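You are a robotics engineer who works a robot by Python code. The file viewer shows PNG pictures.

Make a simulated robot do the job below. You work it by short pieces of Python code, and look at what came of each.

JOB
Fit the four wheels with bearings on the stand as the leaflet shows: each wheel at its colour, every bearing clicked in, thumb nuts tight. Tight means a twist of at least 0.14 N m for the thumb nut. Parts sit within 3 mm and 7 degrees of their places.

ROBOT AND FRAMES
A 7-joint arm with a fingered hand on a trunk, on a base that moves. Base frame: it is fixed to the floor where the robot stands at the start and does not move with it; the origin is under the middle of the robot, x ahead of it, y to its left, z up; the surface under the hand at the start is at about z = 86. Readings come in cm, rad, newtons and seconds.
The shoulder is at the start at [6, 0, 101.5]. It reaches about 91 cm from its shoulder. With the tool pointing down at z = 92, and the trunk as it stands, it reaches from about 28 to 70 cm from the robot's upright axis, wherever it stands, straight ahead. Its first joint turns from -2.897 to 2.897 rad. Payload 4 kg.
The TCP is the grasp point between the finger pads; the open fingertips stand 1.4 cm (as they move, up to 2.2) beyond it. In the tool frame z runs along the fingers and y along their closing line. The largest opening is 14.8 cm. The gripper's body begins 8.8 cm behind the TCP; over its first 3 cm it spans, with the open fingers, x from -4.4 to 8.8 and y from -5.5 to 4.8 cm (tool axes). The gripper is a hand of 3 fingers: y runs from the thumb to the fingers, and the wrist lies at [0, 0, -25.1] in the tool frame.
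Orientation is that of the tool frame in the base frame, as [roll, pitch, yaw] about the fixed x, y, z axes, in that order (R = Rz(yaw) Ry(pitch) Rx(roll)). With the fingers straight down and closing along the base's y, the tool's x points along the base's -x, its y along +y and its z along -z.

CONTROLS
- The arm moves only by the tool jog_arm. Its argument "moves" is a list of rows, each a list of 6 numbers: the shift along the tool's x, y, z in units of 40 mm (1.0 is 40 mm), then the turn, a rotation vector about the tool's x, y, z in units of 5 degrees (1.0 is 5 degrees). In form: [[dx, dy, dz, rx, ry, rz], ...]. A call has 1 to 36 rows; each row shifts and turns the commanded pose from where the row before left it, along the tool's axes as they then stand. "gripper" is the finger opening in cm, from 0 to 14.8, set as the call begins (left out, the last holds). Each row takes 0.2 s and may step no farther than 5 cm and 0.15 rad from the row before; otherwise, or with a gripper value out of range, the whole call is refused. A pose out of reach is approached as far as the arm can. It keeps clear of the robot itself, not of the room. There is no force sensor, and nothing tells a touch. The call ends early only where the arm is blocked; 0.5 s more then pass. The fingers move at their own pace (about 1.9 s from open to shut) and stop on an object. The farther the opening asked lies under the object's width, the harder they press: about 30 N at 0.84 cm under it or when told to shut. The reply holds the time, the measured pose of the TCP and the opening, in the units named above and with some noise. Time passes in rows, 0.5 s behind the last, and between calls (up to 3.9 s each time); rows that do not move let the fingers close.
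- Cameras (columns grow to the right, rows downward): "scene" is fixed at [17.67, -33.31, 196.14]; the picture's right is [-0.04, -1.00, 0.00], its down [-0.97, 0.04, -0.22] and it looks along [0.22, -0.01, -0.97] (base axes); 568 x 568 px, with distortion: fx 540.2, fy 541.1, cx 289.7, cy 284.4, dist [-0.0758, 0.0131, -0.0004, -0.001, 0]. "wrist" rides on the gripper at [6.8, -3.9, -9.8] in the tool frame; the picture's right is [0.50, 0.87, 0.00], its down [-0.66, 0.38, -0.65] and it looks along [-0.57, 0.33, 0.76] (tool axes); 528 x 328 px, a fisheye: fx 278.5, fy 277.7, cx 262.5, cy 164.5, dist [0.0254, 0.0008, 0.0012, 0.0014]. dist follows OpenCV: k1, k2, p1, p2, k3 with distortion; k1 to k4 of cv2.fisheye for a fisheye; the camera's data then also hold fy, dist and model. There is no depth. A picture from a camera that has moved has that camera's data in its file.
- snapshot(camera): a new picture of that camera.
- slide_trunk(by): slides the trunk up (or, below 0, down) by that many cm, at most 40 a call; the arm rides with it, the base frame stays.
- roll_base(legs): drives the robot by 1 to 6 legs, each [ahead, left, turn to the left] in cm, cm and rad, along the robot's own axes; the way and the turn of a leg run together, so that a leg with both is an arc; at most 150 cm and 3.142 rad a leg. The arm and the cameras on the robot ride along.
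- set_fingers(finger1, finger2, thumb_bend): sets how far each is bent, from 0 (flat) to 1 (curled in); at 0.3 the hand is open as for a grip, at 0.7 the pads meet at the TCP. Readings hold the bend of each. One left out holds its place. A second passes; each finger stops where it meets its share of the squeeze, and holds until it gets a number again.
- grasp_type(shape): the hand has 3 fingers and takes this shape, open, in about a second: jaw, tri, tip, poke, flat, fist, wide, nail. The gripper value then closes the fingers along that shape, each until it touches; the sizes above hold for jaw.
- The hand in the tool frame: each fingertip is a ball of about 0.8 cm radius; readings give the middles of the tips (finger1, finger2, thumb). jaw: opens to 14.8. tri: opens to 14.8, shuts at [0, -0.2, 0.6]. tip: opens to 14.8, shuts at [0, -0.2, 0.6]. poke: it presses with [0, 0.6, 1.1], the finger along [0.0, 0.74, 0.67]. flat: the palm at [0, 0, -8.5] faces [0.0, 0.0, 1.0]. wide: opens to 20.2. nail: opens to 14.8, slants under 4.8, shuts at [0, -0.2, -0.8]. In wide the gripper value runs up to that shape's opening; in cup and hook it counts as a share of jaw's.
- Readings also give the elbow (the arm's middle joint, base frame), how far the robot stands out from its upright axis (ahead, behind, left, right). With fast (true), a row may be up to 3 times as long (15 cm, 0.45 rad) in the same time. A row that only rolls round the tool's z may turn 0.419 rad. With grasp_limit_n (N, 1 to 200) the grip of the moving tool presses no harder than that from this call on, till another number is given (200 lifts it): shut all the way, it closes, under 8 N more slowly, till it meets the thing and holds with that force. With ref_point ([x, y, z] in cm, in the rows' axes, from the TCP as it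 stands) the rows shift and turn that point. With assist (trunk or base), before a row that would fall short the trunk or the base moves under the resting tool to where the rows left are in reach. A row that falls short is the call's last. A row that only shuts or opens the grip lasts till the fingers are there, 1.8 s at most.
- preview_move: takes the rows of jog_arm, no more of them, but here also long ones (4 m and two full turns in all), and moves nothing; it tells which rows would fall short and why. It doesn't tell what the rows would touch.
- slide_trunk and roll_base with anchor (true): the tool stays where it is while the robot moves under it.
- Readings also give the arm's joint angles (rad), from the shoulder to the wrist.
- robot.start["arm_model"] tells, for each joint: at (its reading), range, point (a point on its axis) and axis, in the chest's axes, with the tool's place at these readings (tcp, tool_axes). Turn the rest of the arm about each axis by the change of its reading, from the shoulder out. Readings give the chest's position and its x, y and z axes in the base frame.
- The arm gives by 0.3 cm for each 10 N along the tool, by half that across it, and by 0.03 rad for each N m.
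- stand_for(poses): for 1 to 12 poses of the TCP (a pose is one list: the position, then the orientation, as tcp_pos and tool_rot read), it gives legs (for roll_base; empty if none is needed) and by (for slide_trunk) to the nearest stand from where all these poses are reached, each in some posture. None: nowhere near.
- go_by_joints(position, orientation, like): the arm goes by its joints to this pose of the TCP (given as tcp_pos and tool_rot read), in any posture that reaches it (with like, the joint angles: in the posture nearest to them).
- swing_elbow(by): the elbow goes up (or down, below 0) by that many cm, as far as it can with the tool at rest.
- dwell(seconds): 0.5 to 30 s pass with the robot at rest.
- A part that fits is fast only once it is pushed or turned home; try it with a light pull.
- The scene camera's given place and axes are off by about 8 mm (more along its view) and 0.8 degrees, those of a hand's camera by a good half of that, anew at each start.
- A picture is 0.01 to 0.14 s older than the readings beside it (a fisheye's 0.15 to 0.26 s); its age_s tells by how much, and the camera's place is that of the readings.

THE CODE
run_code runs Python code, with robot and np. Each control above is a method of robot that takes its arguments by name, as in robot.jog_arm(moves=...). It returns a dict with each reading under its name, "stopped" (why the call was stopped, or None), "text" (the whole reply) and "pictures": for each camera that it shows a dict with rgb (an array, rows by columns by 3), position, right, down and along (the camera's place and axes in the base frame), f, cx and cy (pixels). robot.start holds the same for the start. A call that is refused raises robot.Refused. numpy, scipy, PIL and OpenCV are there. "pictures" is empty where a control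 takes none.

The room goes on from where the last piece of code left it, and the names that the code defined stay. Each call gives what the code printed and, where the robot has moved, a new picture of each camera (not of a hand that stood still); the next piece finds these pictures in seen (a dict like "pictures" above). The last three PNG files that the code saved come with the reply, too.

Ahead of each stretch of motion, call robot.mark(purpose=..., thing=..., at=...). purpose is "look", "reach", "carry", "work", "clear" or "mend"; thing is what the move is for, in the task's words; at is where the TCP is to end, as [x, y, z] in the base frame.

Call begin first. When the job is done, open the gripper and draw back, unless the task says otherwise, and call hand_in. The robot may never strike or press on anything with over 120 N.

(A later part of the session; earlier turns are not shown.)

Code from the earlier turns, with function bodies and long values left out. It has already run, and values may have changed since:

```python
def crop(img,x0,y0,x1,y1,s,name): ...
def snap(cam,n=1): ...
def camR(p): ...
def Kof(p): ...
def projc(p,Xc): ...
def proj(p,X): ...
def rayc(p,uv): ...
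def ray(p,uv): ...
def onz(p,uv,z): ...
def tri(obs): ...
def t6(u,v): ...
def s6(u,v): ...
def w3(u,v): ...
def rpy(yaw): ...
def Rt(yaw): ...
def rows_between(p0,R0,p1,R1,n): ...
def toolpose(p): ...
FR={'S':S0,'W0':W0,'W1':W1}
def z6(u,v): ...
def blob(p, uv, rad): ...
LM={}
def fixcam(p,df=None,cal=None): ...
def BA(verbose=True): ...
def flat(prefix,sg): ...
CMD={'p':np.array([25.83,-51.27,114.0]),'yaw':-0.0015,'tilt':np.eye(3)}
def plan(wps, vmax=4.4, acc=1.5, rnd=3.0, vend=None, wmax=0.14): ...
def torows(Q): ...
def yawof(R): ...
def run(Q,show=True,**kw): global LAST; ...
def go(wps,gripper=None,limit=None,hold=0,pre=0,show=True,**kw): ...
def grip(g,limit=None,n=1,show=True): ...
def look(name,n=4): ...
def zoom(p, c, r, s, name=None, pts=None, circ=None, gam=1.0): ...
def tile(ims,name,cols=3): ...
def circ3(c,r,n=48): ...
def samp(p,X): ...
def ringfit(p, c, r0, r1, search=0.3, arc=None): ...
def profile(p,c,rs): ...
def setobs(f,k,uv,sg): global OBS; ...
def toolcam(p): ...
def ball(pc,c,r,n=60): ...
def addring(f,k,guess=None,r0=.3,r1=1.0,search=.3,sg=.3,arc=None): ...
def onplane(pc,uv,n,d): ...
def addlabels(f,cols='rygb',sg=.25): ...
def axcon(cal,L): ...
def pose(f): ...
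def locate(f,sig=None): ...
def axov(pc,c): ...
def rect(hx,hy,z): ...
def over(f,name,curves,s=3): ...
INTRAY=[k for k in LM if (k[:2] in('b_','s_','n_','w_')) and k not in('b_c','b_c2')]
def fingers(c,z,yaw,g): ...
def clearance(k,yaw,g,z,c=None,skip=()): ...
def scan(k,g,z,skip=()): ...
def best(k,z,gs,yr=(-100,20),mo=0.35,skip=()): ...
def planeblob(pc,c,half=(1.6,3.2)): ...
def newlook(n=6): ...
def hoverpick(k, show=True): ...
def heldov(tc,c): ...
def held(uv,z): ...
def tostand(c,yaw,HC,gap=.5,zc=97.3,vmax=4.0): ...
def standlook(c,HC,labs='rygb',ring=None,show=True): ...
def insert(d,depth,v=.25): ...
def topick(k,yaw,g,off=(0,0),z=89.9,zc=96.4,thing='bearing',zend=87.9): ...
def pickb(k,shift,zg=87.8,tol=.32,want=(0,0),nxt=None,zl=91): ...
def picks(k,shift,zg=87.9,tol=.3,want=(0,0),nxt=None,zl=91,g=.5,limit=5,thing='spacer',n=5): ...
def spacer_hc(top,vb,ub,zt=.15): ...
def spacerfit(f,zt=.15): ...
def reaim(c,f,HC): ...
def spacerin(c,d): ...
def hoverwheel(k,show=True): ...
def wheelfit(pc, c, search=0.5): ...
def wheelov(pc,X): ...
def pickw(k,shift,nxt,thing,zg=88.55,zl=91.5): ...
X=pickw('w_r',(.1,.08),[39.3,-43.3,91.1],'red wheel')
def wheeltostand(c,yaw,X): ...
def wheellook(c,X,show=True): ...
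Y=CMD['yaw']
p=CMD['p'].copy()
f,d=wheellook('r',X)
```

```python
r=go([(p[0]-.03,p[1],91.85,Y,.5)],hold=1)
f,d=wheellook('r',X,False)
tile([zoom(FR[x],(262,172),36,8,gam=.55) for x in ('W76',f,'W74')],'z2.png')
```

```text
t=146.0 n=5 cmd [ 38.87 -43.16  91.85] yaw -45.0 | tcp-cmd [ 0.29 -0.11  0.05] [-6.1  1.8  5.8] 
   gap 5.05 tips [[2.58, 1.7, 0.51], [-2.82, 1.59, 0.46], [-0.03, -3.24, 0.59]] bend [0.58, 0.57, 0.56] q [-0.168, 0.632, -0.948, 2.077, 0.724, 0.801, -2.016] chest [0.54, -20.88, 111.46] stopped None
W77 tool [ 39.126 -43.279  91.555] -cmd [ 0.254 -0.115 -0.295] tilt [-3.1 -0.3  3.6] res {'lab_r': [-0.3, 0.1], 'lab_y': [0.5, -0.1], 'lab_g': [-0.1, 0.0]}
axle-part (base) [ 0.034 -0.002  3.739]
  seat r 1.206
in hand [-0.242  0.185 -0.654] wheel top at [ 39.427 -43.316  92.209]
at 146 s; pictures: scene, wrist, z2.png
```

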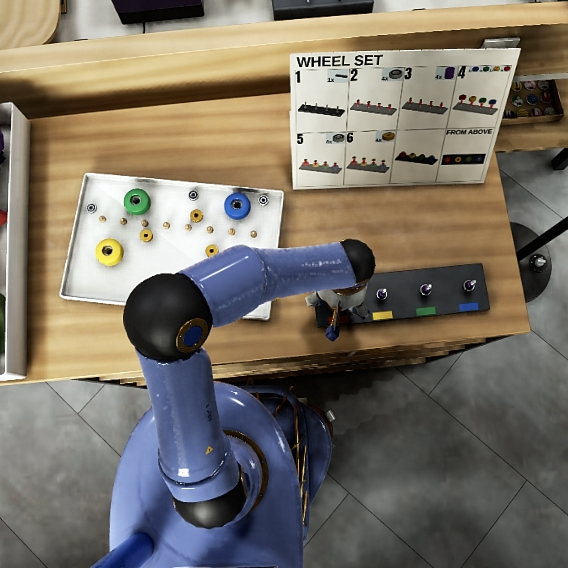

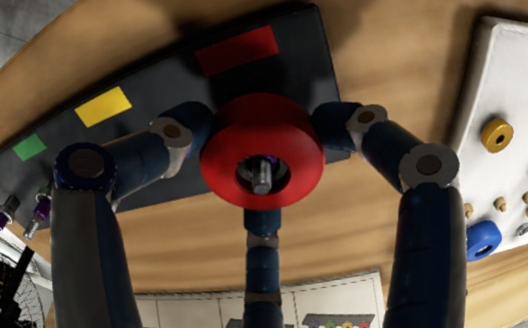

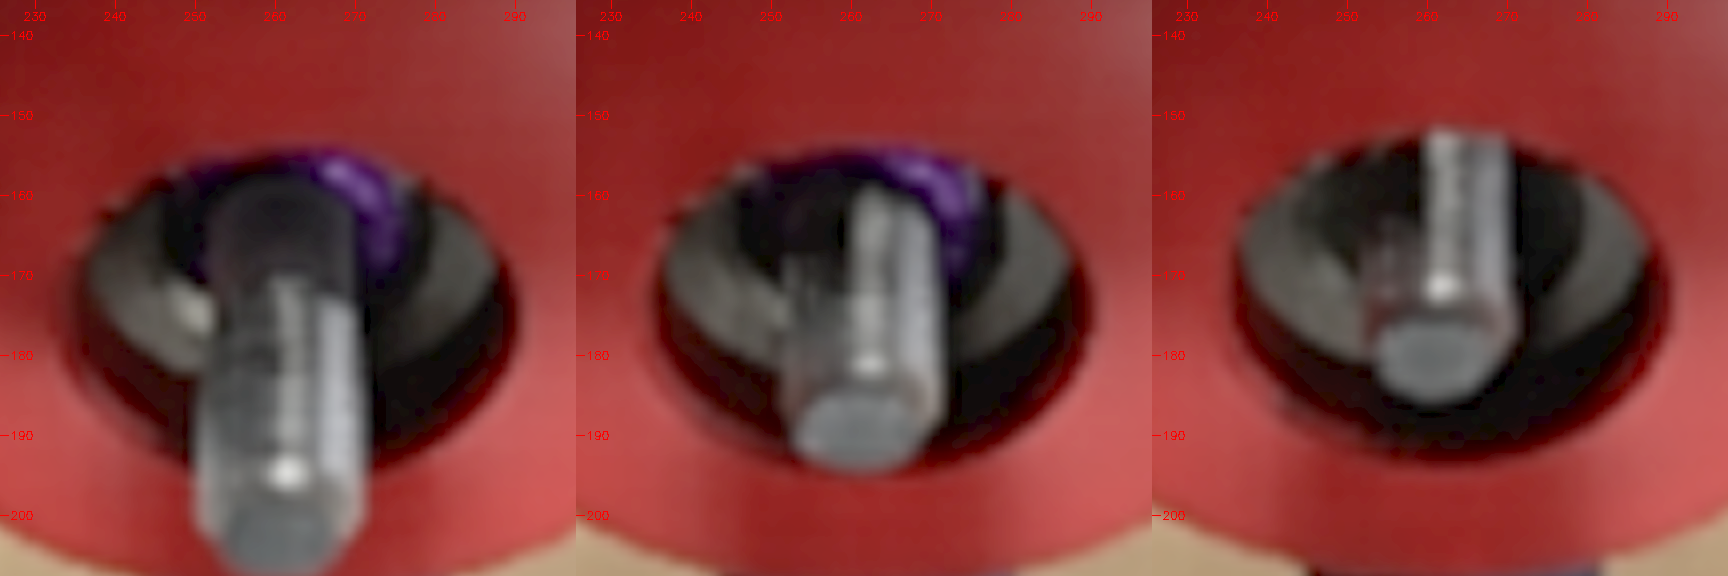

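```python
r=go([(p[0]-.03,p[1],90.7,Y,.5)])
robot.mark(purpose='clear',thing='red wheel',at=[39.2,-43.3,96.0])
r=grip(6.7,n=2); f=newlook(6); fr0=f; zoom(FR[f],(262,178),36,8,'z0.png',gam=.55)
r=topick('w_y',np.radians(-45),None,z=91.5,thing='yellow wheel',zc=96.0,zend=88.6)
d=hoverwheel('w_y')
```

```text
t=146.8 n=3 cmd [ 38.87 -43.16  90.7 ] yaw -45.0 | tcp-cmd [ 0.2  -0.04  0.26] [-6.1  1.8  4.8] 
   gap 5.09 tips [[2.58, 1.7, 0.51], [-2.82, 1.59, 0.46], [-0.03, -3.24, 0.59]] bend [0.58, 0.57, 0.56] q [-0.147, 0.648, -0.92, 2.08, 0.745, 0.778, -2.032] chest [0.52, -20.86, 111.48] stopped None
t=148.3 n=2 cmd [ 38.87 -43.16  90.7 ] yaw -45.0 | tcp-cmd [0.05 0.13 0.05] [-3.3  1.8  4.8] 
   gap 6.75 tips [[3.43, 2.16, 0.5], [-3.56, 2.12, 0.58], [0.0, -4.08, 0.66]] bend [0.52, 0.52, 0.52] q [-0.145, 0.649, -0.916, 2.084, 0.749, 0.777, -2.035] chest [0.53, -20.85, 111.47] stopped None
t=152.4 n=20 cmd [50.97  3.81 91.5 ] yaw -45.0 | tcp-cmd [ 0.22  0.04 -0.07] [-3.3  1.8  4.8] 
   gap 6.72 tips [[3.43, 2.16, 0.5], [-3.56, 2.12, 0.58], [0.0, -4.08, 0.66]] bend [0.52, 0.52, 0.52] q [-1.084, 0.892, -0.881, 1.599, 0.771, 1.035, -0.82] chest [0.52, -20.84, 111.49] stopped None
  seat r 1.103
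W79 w_y seen at [50.984  3.752 89.25 ] tool [51.13   3.877 91.378] -cmd [ 0.162  0.063 -0.122] part-tool [-0.145 -0.125 -2.128]
at 152 s; pictures: scene, wrist, z0.png, z.png
```

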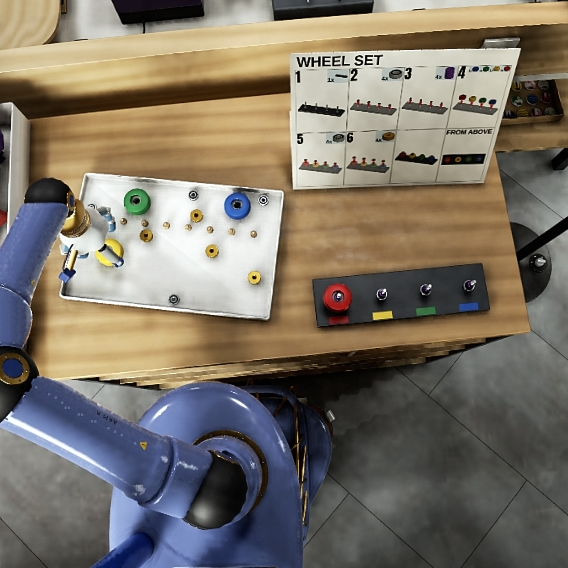

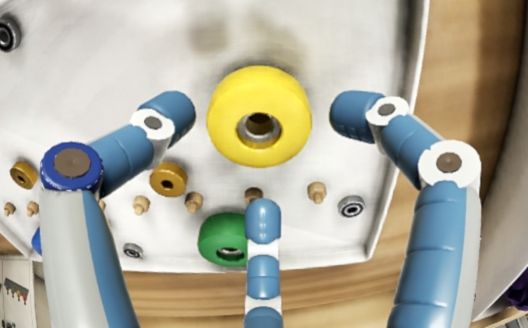

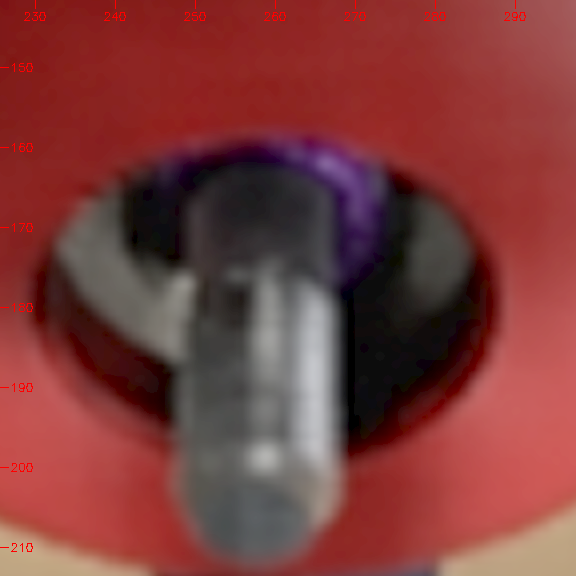

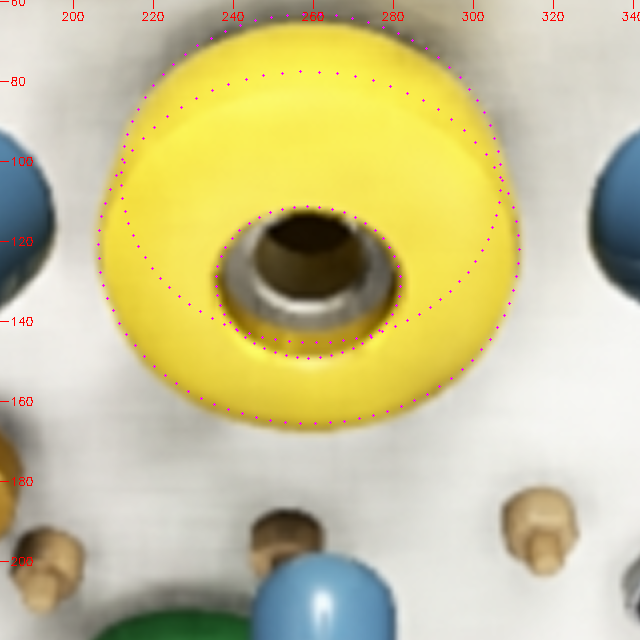

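```python
X=pickw('w_y',(-.12,-.17),[39.9,-52.3,91.1],'yellow wheel')
if X is not None and LAST['finger_gap']>4.5 and np.hypot(*X[:2])<.35:
    OFFS=np.array([.2,-.02,0.05])
    HC=wheeltostand('y',np.radians(-45),X)
    f,d=wheellook('y',X)
```

```text
t=153.8 n=6 cmd [50.85  3.64 88.55] yaw -45.0 | tcp-cmd [-0.06 -0.    0.08] [-4.7  3.2  5.8] 
   gap 6.72 tips [[3.43, 2.16, 0.5], [-3.56, 2.12, 0.58], [0.0, -4.08, 0.66]] bend [0.52, 0.52, 0.52] q [-1.075, 0.93, -0.855, 1.625, 0.813, 0.981, -0.852] chest [0.6, -20.84, 111.4] stopped None
  seat r 1.094
W80 w_y seen at [50.861  4.036 89.25 ] tool [50.914  3.811 88.524] -cmd [ 0.065  0.167 -0.026] part-tool [-0.053  0.225  0.726]
t=155.6 n=5 cmd [50.85  3.64 88.55] yaw -45.0 | tcp-cmd [-0.04 -0.    0.08] [-3.3  1.8  4.8] 
   gap 4.86 tips [[2.73, 1.69, 0.44], [-2.88, 1.7, 0.56], [0.05, -2.87, 0.43]] bend [0.57, 0.56, 0.58] q [-1.075, 0.93, -0.855, 1.625, 0.813, 0.981, -0.852] chest [0.61, -20.85, 111.4] stopped None
t=156.9 n=5 cmd [50.85  3.64 91.5 ] yaw -45.0 | tcp-cmd [ 0.2  -0.07  0.15] [-3.3  1.8  4.8] 
   gap 4.86 tips [[2.73, 1.69, 0.44], [-2.88, 1.7, 0.56], [0.05, -2.87, 0.43]] bend [0.57, 0.56, 0.58] q [-1.087, 0.88, -0.885, 1.613, 0.764, 1.031, -0.824] chest [0.61, -20.85, 111.4] stopped None
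  seat r 1.127
in hand [-0.102  0.37  -0.723]
at 157 s; pictures: scene, wrist, z.png
```

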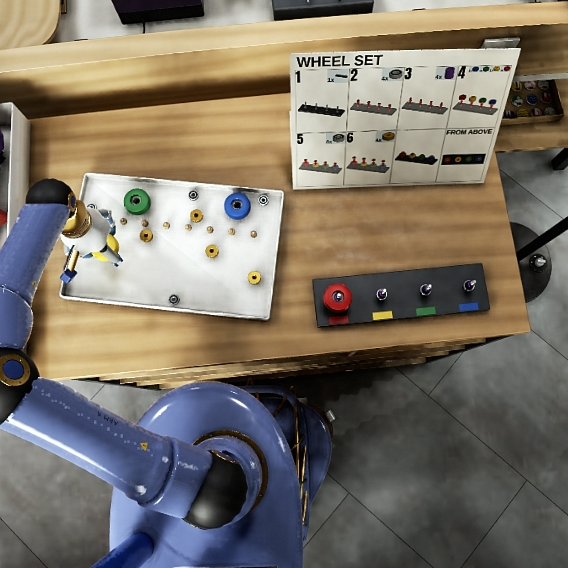

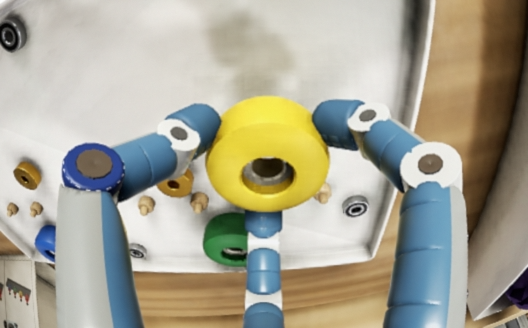

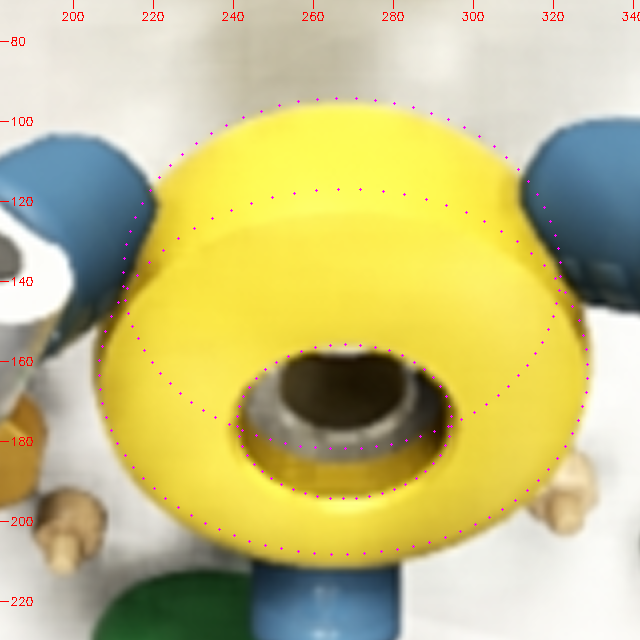

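```python
OFFS=np.array([.2,-.02,0.05])
HC=wheeltostand('y',np.radians(-45),X)
f,d=wheellook('y',X)
```

```text
t=162.2 n=26 cmd [ 39.35 -52.46  92.88] yaw -45.0 | tcp-cmd [0.27 0.07 0.08] [-3.3  1.8  4.8] 
   gap 4.86 tips [[2.79, 1.64, 0.51], [-2.92, 1.82, 0.46], [-0.03, -2.82, 0.48]] bend [0.57, 0.56, 0.58] q [0.091, 0.747, -0.916, 1.822, 0.723, 0.946, -2.121] chest [0.58, -20.79, 111.43] stopped None
skip r 7.24 True
W83 tool [ 39.635 -52.559  92.881] -cmd [ 0.285 -0.102  0.005] tilt [-2.8  0.3  3.8] res {'lab_y': [-0.1, 0.2], 'lab_g': [0.2, -0.1], 'lab_b': [-0.1, -0.0]}
axle-part (base) [-0.084  0.087  2.345]
  seat r 1.131
in hand [-0.132  0.449 -0.723] wheel top at [ 40.045 -52.331  93.604]
at 162 s; pictures: scene, wrist, z.png
```

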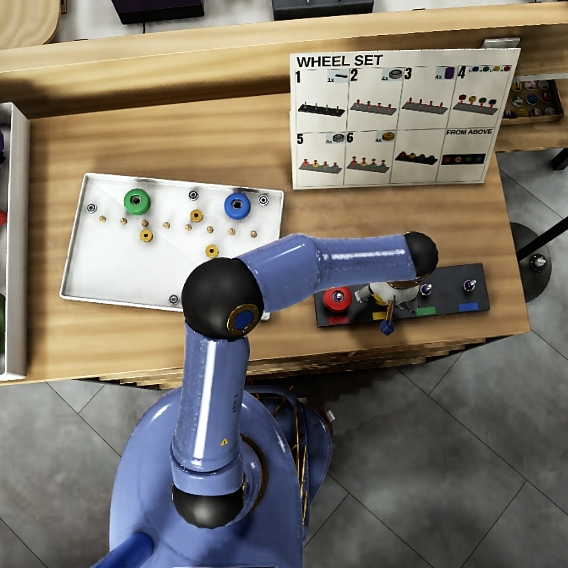

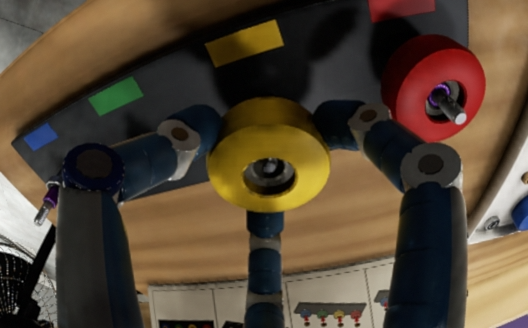

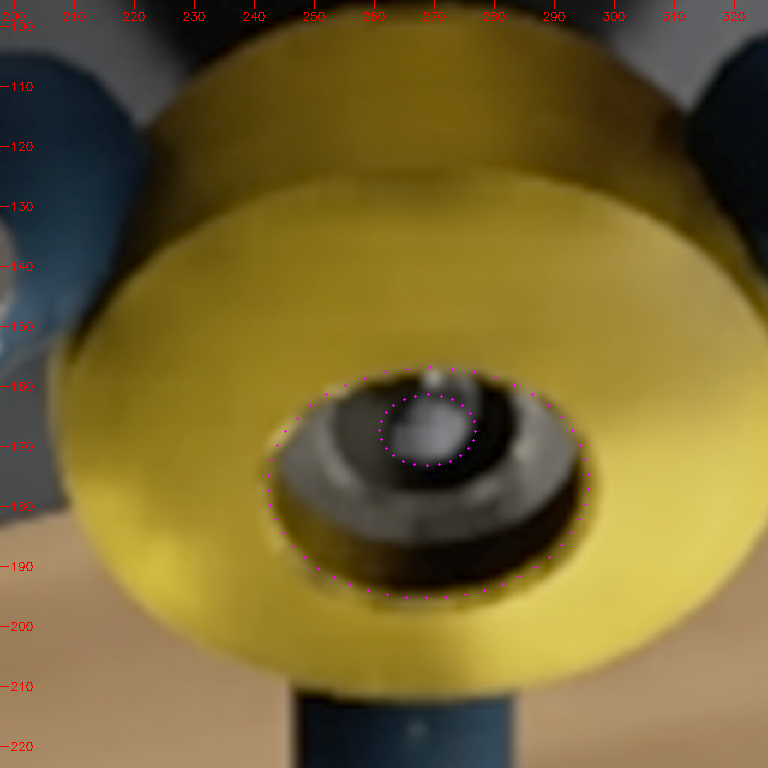

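```python
def seatwheel(c,X,shift,thing):
    Y=CMD['yaw']; p=CMD['p']+np.r_[shift,0]; zs=91.62+X[2]   # TCP height when seated
    robot.mark(purpose='work',thing=thing,at=[float(p[0]),float(p[1]),float(zs)])
    r=go([(p[0],p[1],p[2]-.15,Y,.2),(p[0]-.03,p[1],zs-.1,Y,.3)],rnd=0)
    if r['tcp_pos'][2]-zs>.45: print('HELD UP'); return wheellook(c,X)
    f0=newlook(4)
    go([(p[0]-.06,p[1],zs-1.05,Y,.25)],hold=2); f1=newlook(6)
    go([(p[0]-.03,p[1],zs+.85,Y,.5)],hold=1); f2=newlook(6)
    tile([zoom(FR[x],(264,176),36,7,gam=.55) for x in (f0,f1,f2)],'z2.png'); return p,zs
out=seatwheel('y',X,(-.13,.05),'yellow wheel')
```

```text
t=164.1 n=8 cmd [ 39.19 -52.41  90.8 ] yaw -45.0 | tcp-cmd [0.27 0.05 0.26] [-3.3  1.8  5.8] 
   gap 4.88 tips [[2.74, 1.76, 0.51], [-2.92, 1.82, 0.46], [-0.03, -2.82, 0.48]] bend [0.57, 0.56, 0.58] q [0.113, 0.771, -0.878, 1.838, 0.752, 0.901, -2.143] chest [0.56, -20.77, 111.44] stopped None
t=165.3 n=6 cmd [ 39.16 -52.41  89.85] yaw -45.0 | tcp-cmd [0.35 0.1  0.96] [-2.4 -7.5  4.8] 
   gap 5.05 tips [[2.76, 1.67, 0.49], [-2.92, 1.82, 0.46], [-0.01, -2.8, 0.41]] bend [0.57, 0.56, 0.58] q [0.126, 0.773, -0.867, 1.84, 0.759, 0.892, -2.15] chest [0.52, -20.73, 111.64] stopped None
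t=166.7 n=5 cmd [ 39.19 -52.41  91.75] yaw -45.0 | tcp-cmd [ 0.31 -0.09  0.08] [-3.2  0.4  3.8] 
   gap 5.05 tips [[2.76, 1.67, 0.49], [-2.97, 1.61, 0.48], [-0.01, -2.8, 0.41]] bend [0.57, 0.56, 0.57] q [0.112, 0.754, -0.883, 1.833, 0.73, 0.915, -2.126] chest [0.52, -20.85, 111.54] stopped None
at 167 s; pictures: scene, wrist, z2.png
```

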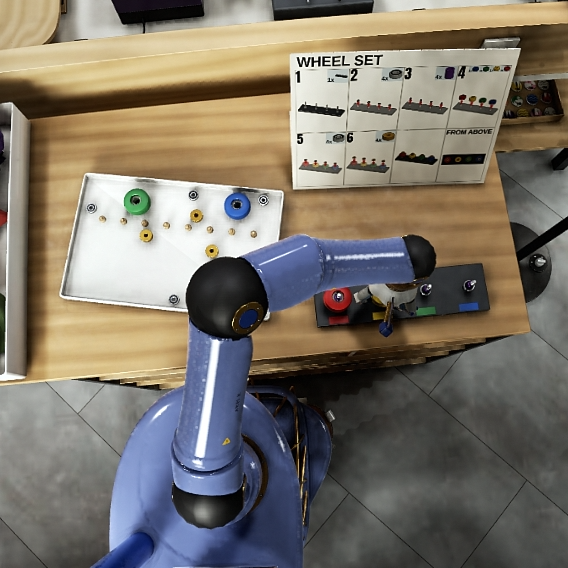

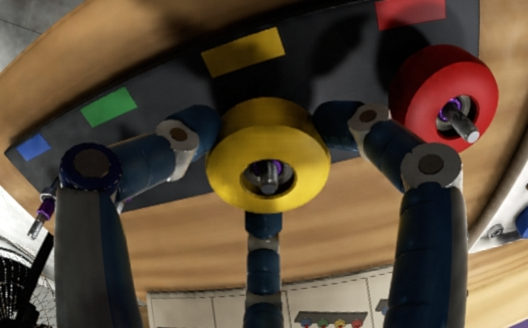

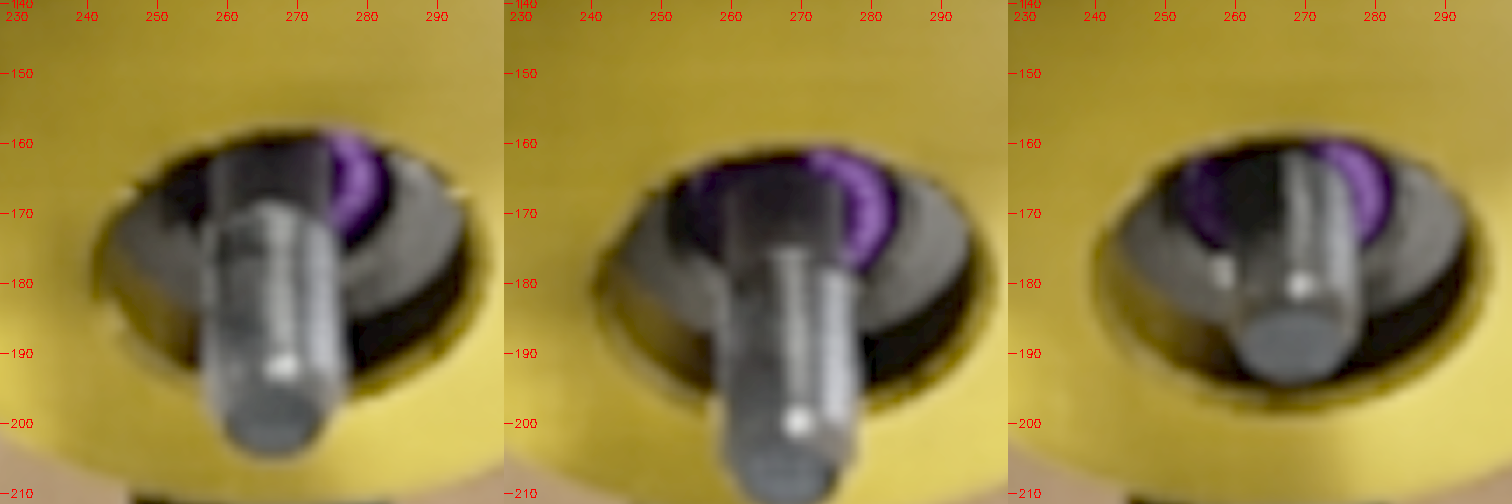

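```python
def setdown(out,thing,g=6.6):
    p,zs=out; go([(p[0]-.03,p[1],zs-.25,CMD['yaw'],.5)])
    robot.mark(purpose='clear',thing=thing,at=[float(p[0]),float(p[1]),96.0]); grip(g,n=2)
setdown(out,'yellow wheel')
LM['w_g'][:2]=[62.1,-1.8]
r=topick('w_g',np.radians(-102),None,z=91.5,thing='green wheel',zc=96.0,zend=88.6)
d=hoverwheel('w_g')
```

```text
t=167.5 n=3 cmd [ 39.19 -52.41  90.65] yaw -45.0 | tcp-cmd [ 0.39 -0.09  0.22] [-3.2  0.4  5.8] 
   gap 5.05 tips [[2.76, 1.67, 0.49], [-2.97, 1.61, 0.48], [-0.01, -2.8, 0.41]] bend [0.58, 0.56, 0.57] q [0.115, 0.778, -0.88, 1.836, 0.757, 0.902, -2.149] chest [0.61, -20.77, 111.57] stopped None
t=168.9 n=2 cmd [ 39.19 -52.41  90.65] yaw -45.0 | tcp-cmd [ 0.38 -0.05  0.21] [-3.2  0.4  3.8] 
   gap 6.62 tips [[3.55, 1.95, 0.58], [-3.6, 2.09, 0.61], [0.04, -4.12, 0.62]] bend [0.52, 0.52, 0.52] q [0.117, 0.78, -0.876, 1.838, 0.761, 0.897, -2.15] chest [0.62, -20.8, 111.55] stopped None
t=173.3 n=21 cmd [61.97 -1.8  91.5 ] yaw -102.0 | tcp-cmd [ 0.18 -0.19  0.08] [-4.9 -3.7  5.7] 
   gap 6.61 tips [[3.55, 1.95, 0.58], [-3.53, 2.1, 0.63], [0.04, -4.12, 0.62]] bend [0.52, 0.52, 0.52] q [-0.819, 1.145, -1.025, 1.182, 0.944, 1.283, 0.054] chest [0.61, -20.76, 111.5] stopped None
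  seat r 1.119
W87 w_g seen at [61.93  -1.491 89.25 ] tool [62.129 -1.765 91.435] -cmd [ 0.159  0.035 -0.065] part-tool [-0.2    0.274 -2.185]
at 173 s; pictures: scene, wrist, z.png
```

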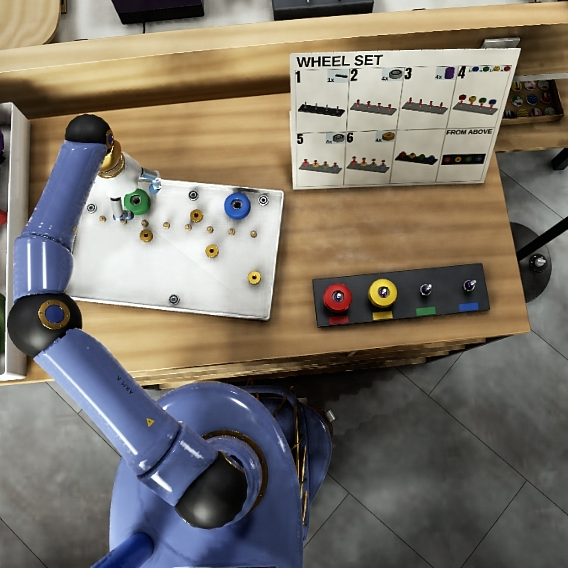

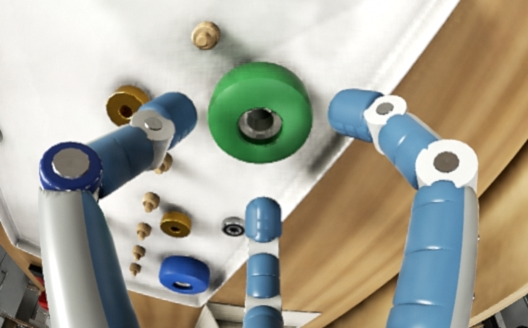

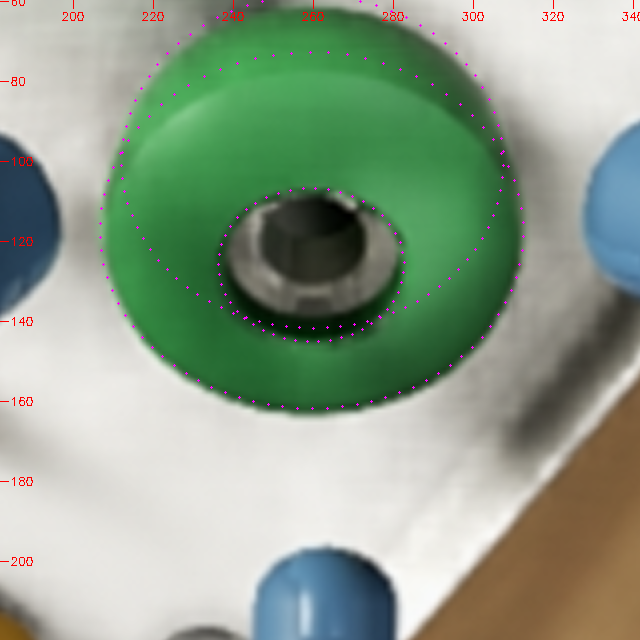

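```python
X=pickw('w_g',(-.12,.03),[40.5,-61.3,91.1],'green wheel')
import shutil; shutil.copy('z.png','z0.png')
if X is not None and LAST['finger_gap']>4.5 and np.hypot(*X[:2])<.5:
    OFFS=np.array([.25,-.05,0.05])
    HC=wheeltostand('g',np.radians(-55),X)
    f,d=wheellook('g',X)
```

```text
t=174.6 n=6 cmd [61.85 -1.77 88.55] yaw -102.0 | tcp-cmd [0.11 0.01 0.05] [-4.4 -1.7  5.6] 
   gap 6.61 tips [[3.55, 1.95, 0.58], [-3.53, 2.1, 0.63], [0.04, -4.12, 0.62]] bend [0.52, 0.52, 0.52] q [-0.826, 1.19, -1.018, 1.199, 0.983, 1.241, 0.037] chest [0.53, -20.86, 111.4] stopped None
  seat r 1.082
W88 w_g seen at [61.927 -1.431 89.25 ] tool [61.994 -1.714 88.606] -cmd [0.144 0.056 0.056] part-tool [-0.067  0.284  0.644]
t=176.6 n=5 cmd [61.85 -1.77 88.55] yaw -102.0 | tcp-cmd [0.13 0.03 0.03] [-1.5 -2.3  5.6] 
   gap 4.99 tips [[2.89, 1.58, 0.52], [-2.84, 1.74, 0.5], [0.03, -3.01, 0.53]] bend [0.57, 0.57, 0.57] q [-0.826, 1.19, -1.018, 1.199, 0.983, 1.241, 0.037] chest [0.54, -20.86, 111.4] stopped None
t=177.8 n=5 cmd [61.85 -1.77 91.5 ] yaw -102.0 | tcp-cmd [0.1  0.   0.14] [-1.9 -4.3  5.6] 
   gap 4.99 tips [[2.89, 1.58, 0.52], [-2.84, 1.74, 0.5], [0.03, -3.01, 0.53]] bend [0.57, 0.57, 0.57] q [-0.829, 1.143, -1.031, 1.19, 0.948, 1.283, 0.052] chest [0.53, -20.86, 111.4] stopped None
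  seat r 1.16
in hand [-0.062  0.18  -0.671]
t=183.5 n=28 cmd [ 40.03 -61.28  92.92] yaw -55.0 | tcp-cmd [ 0.3  -0.04  0.01] [-5.8 -2.1 -1.7] 
   gap 5.0 tips [[2.89, 1.58, 0.52], [-2.69, 1.62, 0.46], [0.03, -3.01, 0.53]] bend [0.57, 0.57, 0.57] q [0.312, 0.915, -0.906, 1.51, 0.775, 1.1, -2.0] chest [0.5, -20.81, 111.59] stopped None
W91 tool [ 40.387 -61.384  92.911] -cmd [ 0.354 -0.108 -0.014] tilt [-4.1 -2.1 -2.2] res {'lab_g': [0.1, 0.1], 'lab_b': [-0.0, -0.1]}
axle-part (base) [-0.108  0.067  2.364]
  seat r 1.147
in hand [-0.053  0.227 -0.671] wheel top at [ 40.602 -61.295  93.582]
at 184 s; pictures: scene, wrist, z0.png, z.png
```

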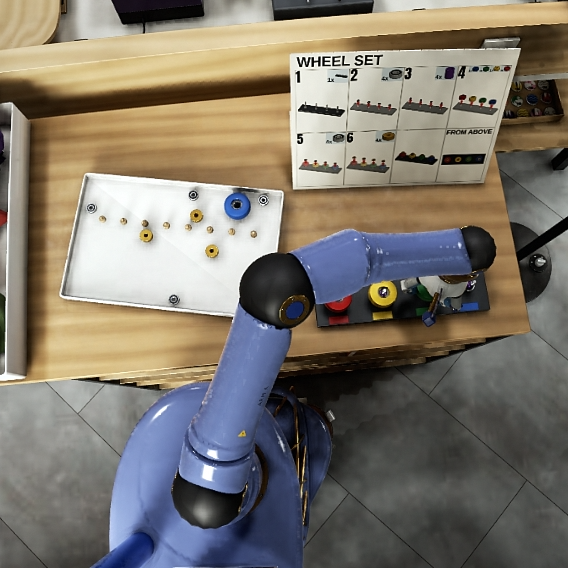

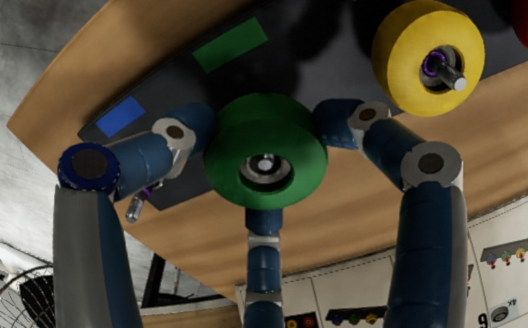

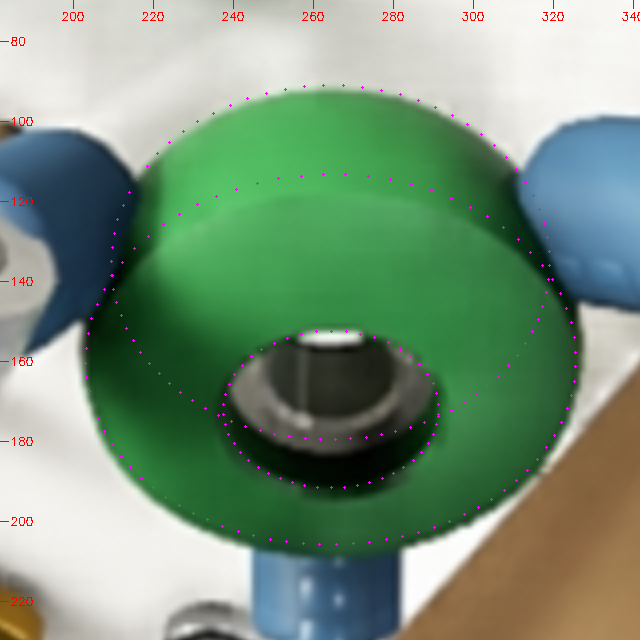

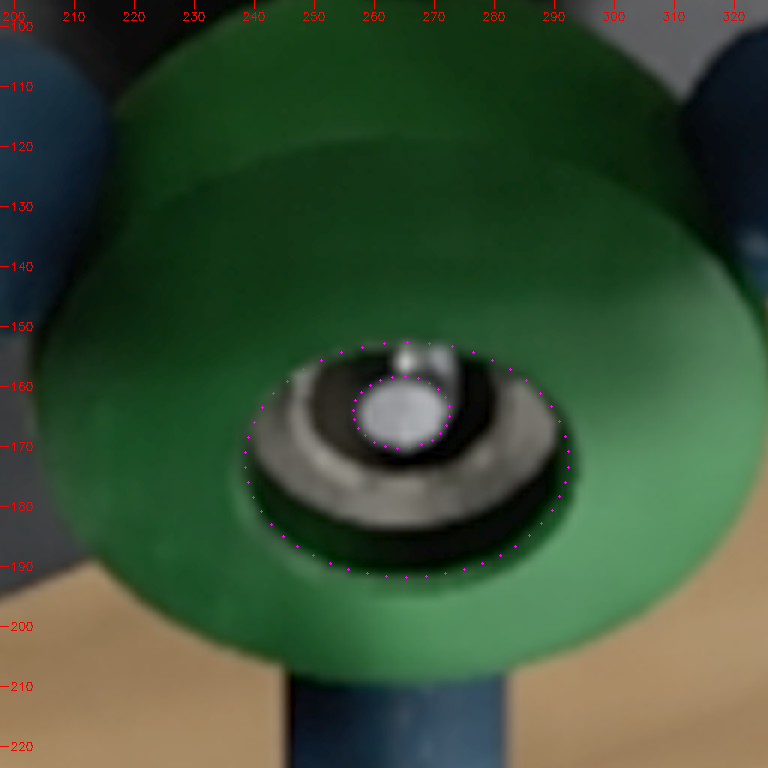

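```python
out=seatwheel('g',X,(-.13,.05),'green wheel')
```

```text
t=185.3 n=8 cmd [ 39.87 -61.23  90.85] yaw -55.0 | tcp-cmd [ 0.3  -0.16  0.27] [-5.8 -2.1 -1.7] 
   gap 4.96 tips [[2.89, 1.58, 0.52], [-2.87, 1.61, 0.52], [0.03, -3.01, 0.53]] bend [0.57, 0.57, 0.57] q [0.325, 0.935, -0.88, 1.527, 0.792, 1.058, -2.014] chest [0.5, -20.8, 111.59] stopped None
t=186.6 n=6 cmd [ 39.84 -61.23  89.9 ] yaw -55.0 | tcp-cmd [ 0.42 -0.09  0.81] [-8.1 -7.6 -2.7] 
   gap 5.06 tips [[2.68, 1.67, 0.43], [-2.78, 1.69, 0.48], [0.0, -2.96, 0.42]] bend [0.58, 0.57, 0.57] q [0.33, 0.939, -0.871, 1.527, 0.796, 1.049, -2.018] chest [0.51, -20.67, 111.46] stopped None
t=187.7 n=5 cmd [ 39.87 -61.23  91.8 ] yaw -55.0 | tcp-cmd [ 0.31 -0.02  0.05] [-4.8 -5.3 -2.7] 
   gap 5.04 tips [[2.68, 1.67, 0.43], [-2.78, 1.59, 0.5], [0.0, -2.99, 0.53]] bend [0.58, 0.57, 0.57] q [0.321, 0.918, -0.88, 1.527, 0.773, 1.065, -2.002] chest [0.64, -20.8, 111.53] stopped None
at 188 s; pictures: scene, wrist, z2.png
```

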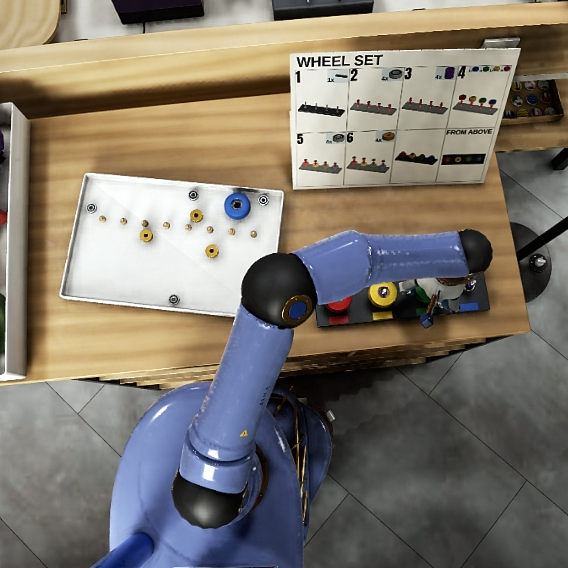

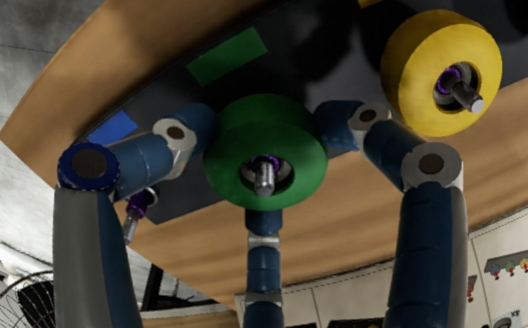

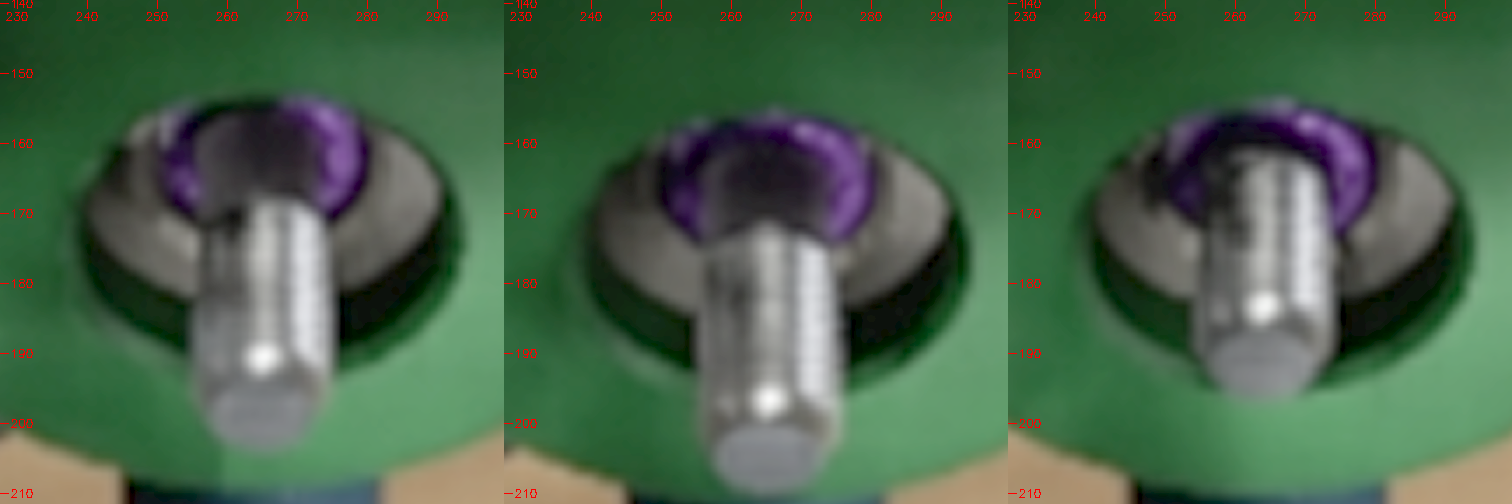

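```python
setdown(out,'green wheel',6.4)
LM['w_b'][:2]=[60.25,-23.1]; scan('w_b',6.3,88.7)
r=topick('w_b',np.radians(-85),None,z=91.5,thing='blue wheel',zc=96.0,zend=88.7)
d=hoverwheel('w_b')
```

```text
t=188.6 n=3 cmd [ 39.87 -61.23  90.7 ] yaw -55.0 | tcp-cmd [0.24 0.03 0.27] [-3.8 -3.4 -0.7] 
   gap 5.04 tips [[2.68, 1.67, 0.43], [-2.78, 1.59, 0.5], [0.0, -2.99, 0.53]] bend [0.58, 0.57, 0.57] q [0.328, 0.93, -0.866, 1.531, 0.782, 1.047, -2.007] chest [0.61, -20.77, 111.55] stopped None
t=190.0 n=2 cmd [ 39.87 -61.23  90.7 ] yaw -55.0 | tcp-cmd [0.33 0.07 0.11] [-2.2 -2.1 -2.7] 
   gap 6.4 tips [[3.43, 1.9, 0.7], [-3.47, 1.97, 0.55], [-0.06, -3.97, 0.54]] bend [0.53, 0.53, 0.53] q [0.328, 0.932, -0.864, 1.532, 0.784, 1.045, -2.007] chest [0.64, -20.76, 111.54] stopped None
w_b 6.3 -100:0.33p2 -90:0.62p2 -80:0.55wall -70:0.14wall -60:-0.15wall -50:-0.33wall -40:-0.39wall -30:-0.37wall -20:-0.24wall -10:0.01wall 0:0.36wall 10:0.44p2
t=193.7 n=18 cmd [ 60.12 -23.1   91.5 ] yaw -85.0 | tcp-cmd [0.15 0.11 0.01] [2.  0.6 2.9] 
   gap 6.4 tips [[3.43, 1.9, 0.7], [-3.47, 1.97, 0.55], [-0.06, -3.97, 0.54]] bend [0.53, 0.53, 0.53] q [-0.548, 1.019, -1.004, 1.463, 0.901, 1.162, -0.698] chest [0.48, -20.88, 111.62] stopped None
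  seat r 1.136
W95 w_b seen at [ 60.246 -23.234  89.25 ] tool [ 60.304 -22.969  91.574] -cmd [0.184 0.131 0.074] part-tool [-0.058 -0.265 -2.324]
at 194 s; pictures: scene, wrist, z.png
```

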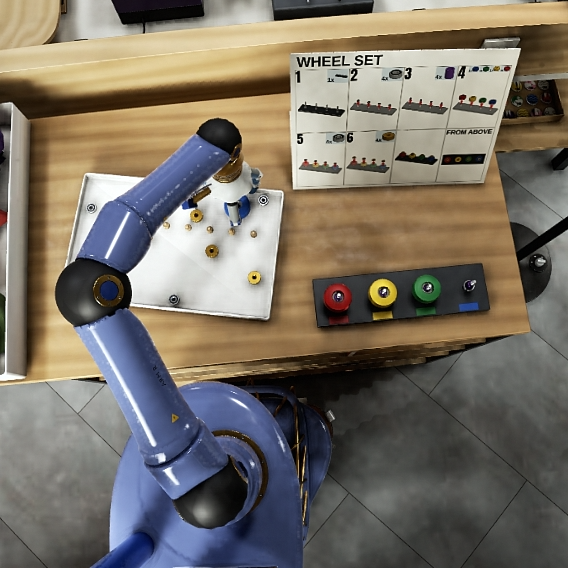

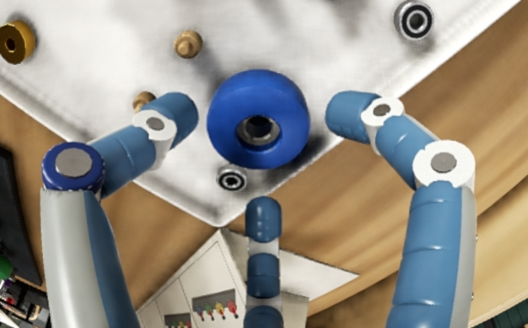

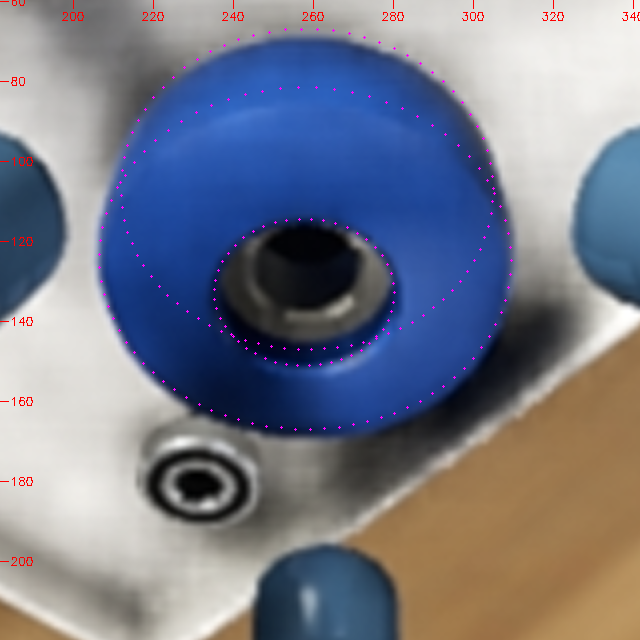

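```python
X=pickw('w_b',(0,-.35),[41.05,-70.25,91.1],'blue wheel',zg=88.65)
shutil.copy('z.png','z0.png')
if X is not None and LAST['finger_gap']>4.5 and np.hypot(*X[:2])<.5:
    OFFS=np.array([.28,-.05,0.05])
    HC=wheeltostand('b',np.radians(-55),X)
    f,d=wheellook('b',X)
```

```text
t=195.1 n=6 cmd [ 60.12 -23.45  88.65] yaw -85.0 | tcp-cmd [ 0.31 -0.01  0.15] [ 1.  -0.5  1.9] 
   gap 6.4 tips [[3.43, 1.9, 0.7], [-3.47, 1.97, 0.55], [-0.06, -3.97, 0.54]] bend [0.53, 0.53, 0.53] q [-0.52, 1.059, -0.963, 1.463, 0.925, 1.115, -0.714] chest [0.49, -20.87, 111.62] stopped None
  seat r 1.115
W96 w_b seen at [ 60.203 -23.154  89.25 ] tool [ 60.448 -23.403  88.727] -cmd [0.328 0.047 0.077] part-tool [-0.245  0.249  0.523]
t=196.7 n=5 cmd [ 60.12 -23.45  88.65] yaw -85.0 | tcp-cmd [ 0.32 -0.01  0.12] [1.9 0.8 3.9] 
   gap 5.03 tips [[2.7, 1.68, 0.49], [-2.73, 1.5, 0.48], [-0.02, -3.15, 0.5]] bend [0.58, 0.58, 0.56] q [-0.52, 1.059, -0.963, 1.463, 0.925, 1.114, -0.714] chest [0.5, -20.87, 111.62] stopped None
t=198.0 n=5 cmd [ 60.12 -23.45  91.5 ] yaw -85.0 | tcp-cmd [ 0.38 -0.06  0.15] [1.9 0.8 3.9] 
   gap 5.03 tips [[2.7, 1.68, 0.49], [-2.73, 1.5, 0.48], [-0.02, -3.15, 0.5]] bend [0.58, 0.58, 0.56] q [-0.527, 1.012, -0.986, 1.454, 0.885, 1.155, -0.696] chest [0.5, -20.86, 111.62] stopped None
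  seat r 1.137
in hand [ 0.047 -0.048 -0.55 ]
t=202.8 n=24 cmd [ 40.84 -70.22  93.04] yaw -55.0 | tcp-cmd [ 0.37 -0.12  0.06] [-1.  -3.8  1.3] 
   gap 5.03 tips [[2.7, 1.68, 0.49], [-2.55, 1.55, 0.5], [-0.02, -3.15, 0.5]] bend [0.57, 0.58, 0.56] q [0.578, 1.091, -0.848, 1.054, 0.768, 1.281, -1.939] chest [0.49, -20.88, 111.61] stopped None
W99 tool [ 41.164 -70.334  93.15 ] -cmd [ 0.328 -0.113  0.109] tilt [ 0.6 -3.   1.3] res {'lab_b': [-0.1, 0.0]}
axle-part (base) [-0.055  0.062  2.242]
  seat r 1.153
in hand [ 0.023  0.037 -0.55 ] wheel top at [ 41.18  -70.294  93.701]
at 203 s; pictures: scene, wrist, z0.png, z.png
```

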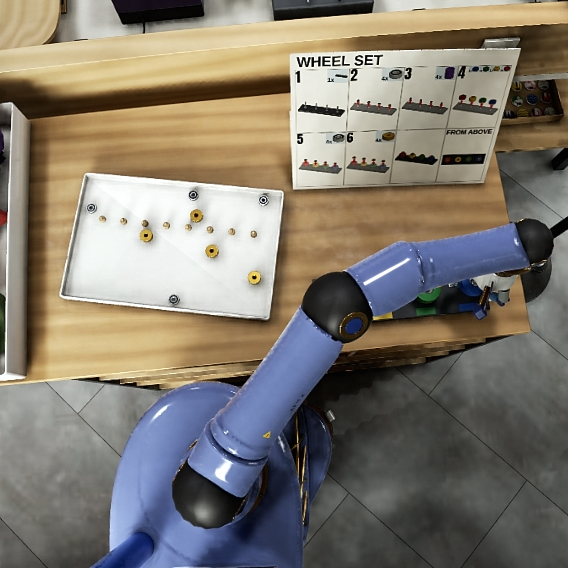

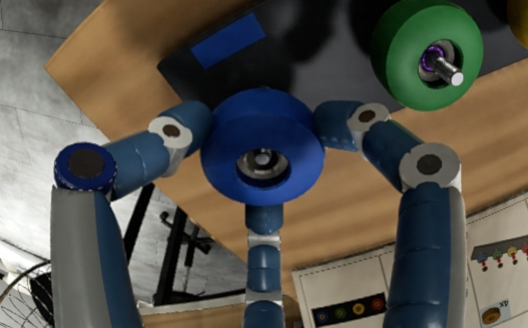

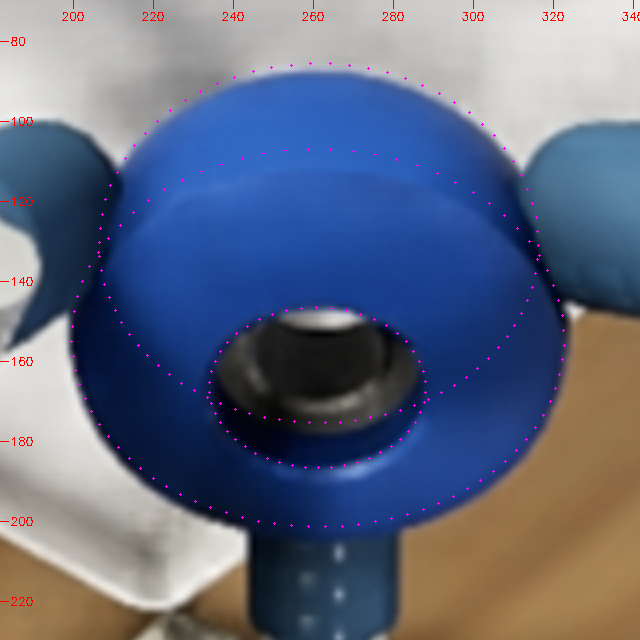

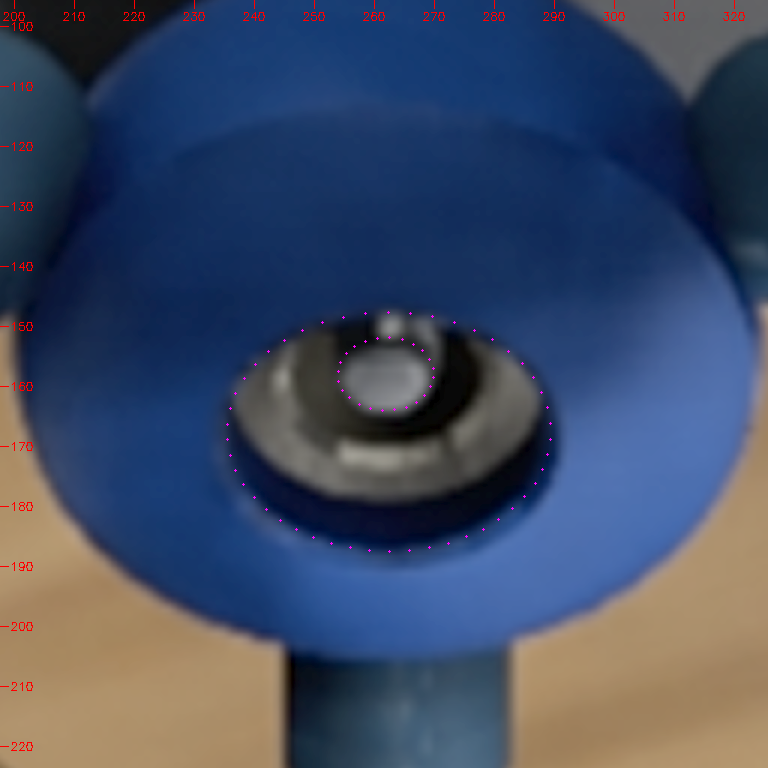

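```python
out=seatwheel('b',X,(-.12,.07),'blue wheel')
for k in INTRAY:
    if k[0]=='b': best(k,87.9,(2.9,3.3),mo=.6)
```

```text
t=204.7 n=8 cmd [ 40.69 -70.15  90.97] yaw -55.0 | tcp-cmd [ 0.31 -0.07  0.3 ] [-2.1 -2.2  1.3] 
   gap 5.06 tips [[2.7, 1.68, 0.49], [-2.55, 1.55, 0.5], [-0.02, -3.15, 0.5]] bend [0.57, 0.58, 0.56] q [0.567, 1.122, -0.862, 1.077, 0.806, 1.251, -1.962] chest [0.46, -20.85, 111.61] stopped None
t=205.9 n=6 cmd [ 40.66 -70.15  90.02] yaw -55.0 | tcp-cmd [ 0.37 -0.08  1.02] [-5.3 -3.   0.3] 
   gap 5.19 tips [[2.7, 1.68, 0.49], [-2.66, 1.56, 0.48], [0.02, -3.16, 0.38]] bend [0.58, 0.58, 0.55] q [0.569, 1.126, -0.857, 1.075, 0.806, 1.246, -1.962] chest [0.47, -20.7, 111.42] stopped None
t=207.2 n=5 cmd [ 40.69 -70.15  91.92] yaw -55.0 | tcp-cmd [ 0.29 -0.12  0.04] [-0.7 -2.5  1.3] 
   gap 5.19 tips [[2.7, 1.68, 0.49], [-2.66, 1.56, 0.48], [0.02, -3.16, 0.38]] bend [0.58, 0.58, 0.55] q [0.569, 1.108, -0.859, 1.073, 0.792, 1.262, -1.955] chest [0.54, -20.78, 111.43] stopped None
b_b g=2.9 yaw -38 off [ 0.59 -0.08] own 0.12 other 0.12 wall
b_b g=3.3 yaw -38 off [ 0.59 -0.11] own 0.28 other 0.04 wall
b_f g=2.9 yaw -98 off [-0.43  0.06] own 0.17 other 0.17 wall
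b_f g=3.3 yaw -98 off [-0.59  0.11] own 0.29 other 0.24 wall
b_g g=2.9 yaw -98 off [-0.15  0.05] own 0.25 other 0.25 n_c
b_g g=3.3 yaw -98 off [-0.17  0.29] own 0.22 other 0.22 wall
b_h g=2.9 yaw -8 off [-0.02 -0.11] own 0.29 other 0.29 wall
b_h g=3.3 yaw -8 off [-0.04 -0.32] own 0.40 other 0.40 wall
at 207 s; pictures: scene, wrist, z2.png
```

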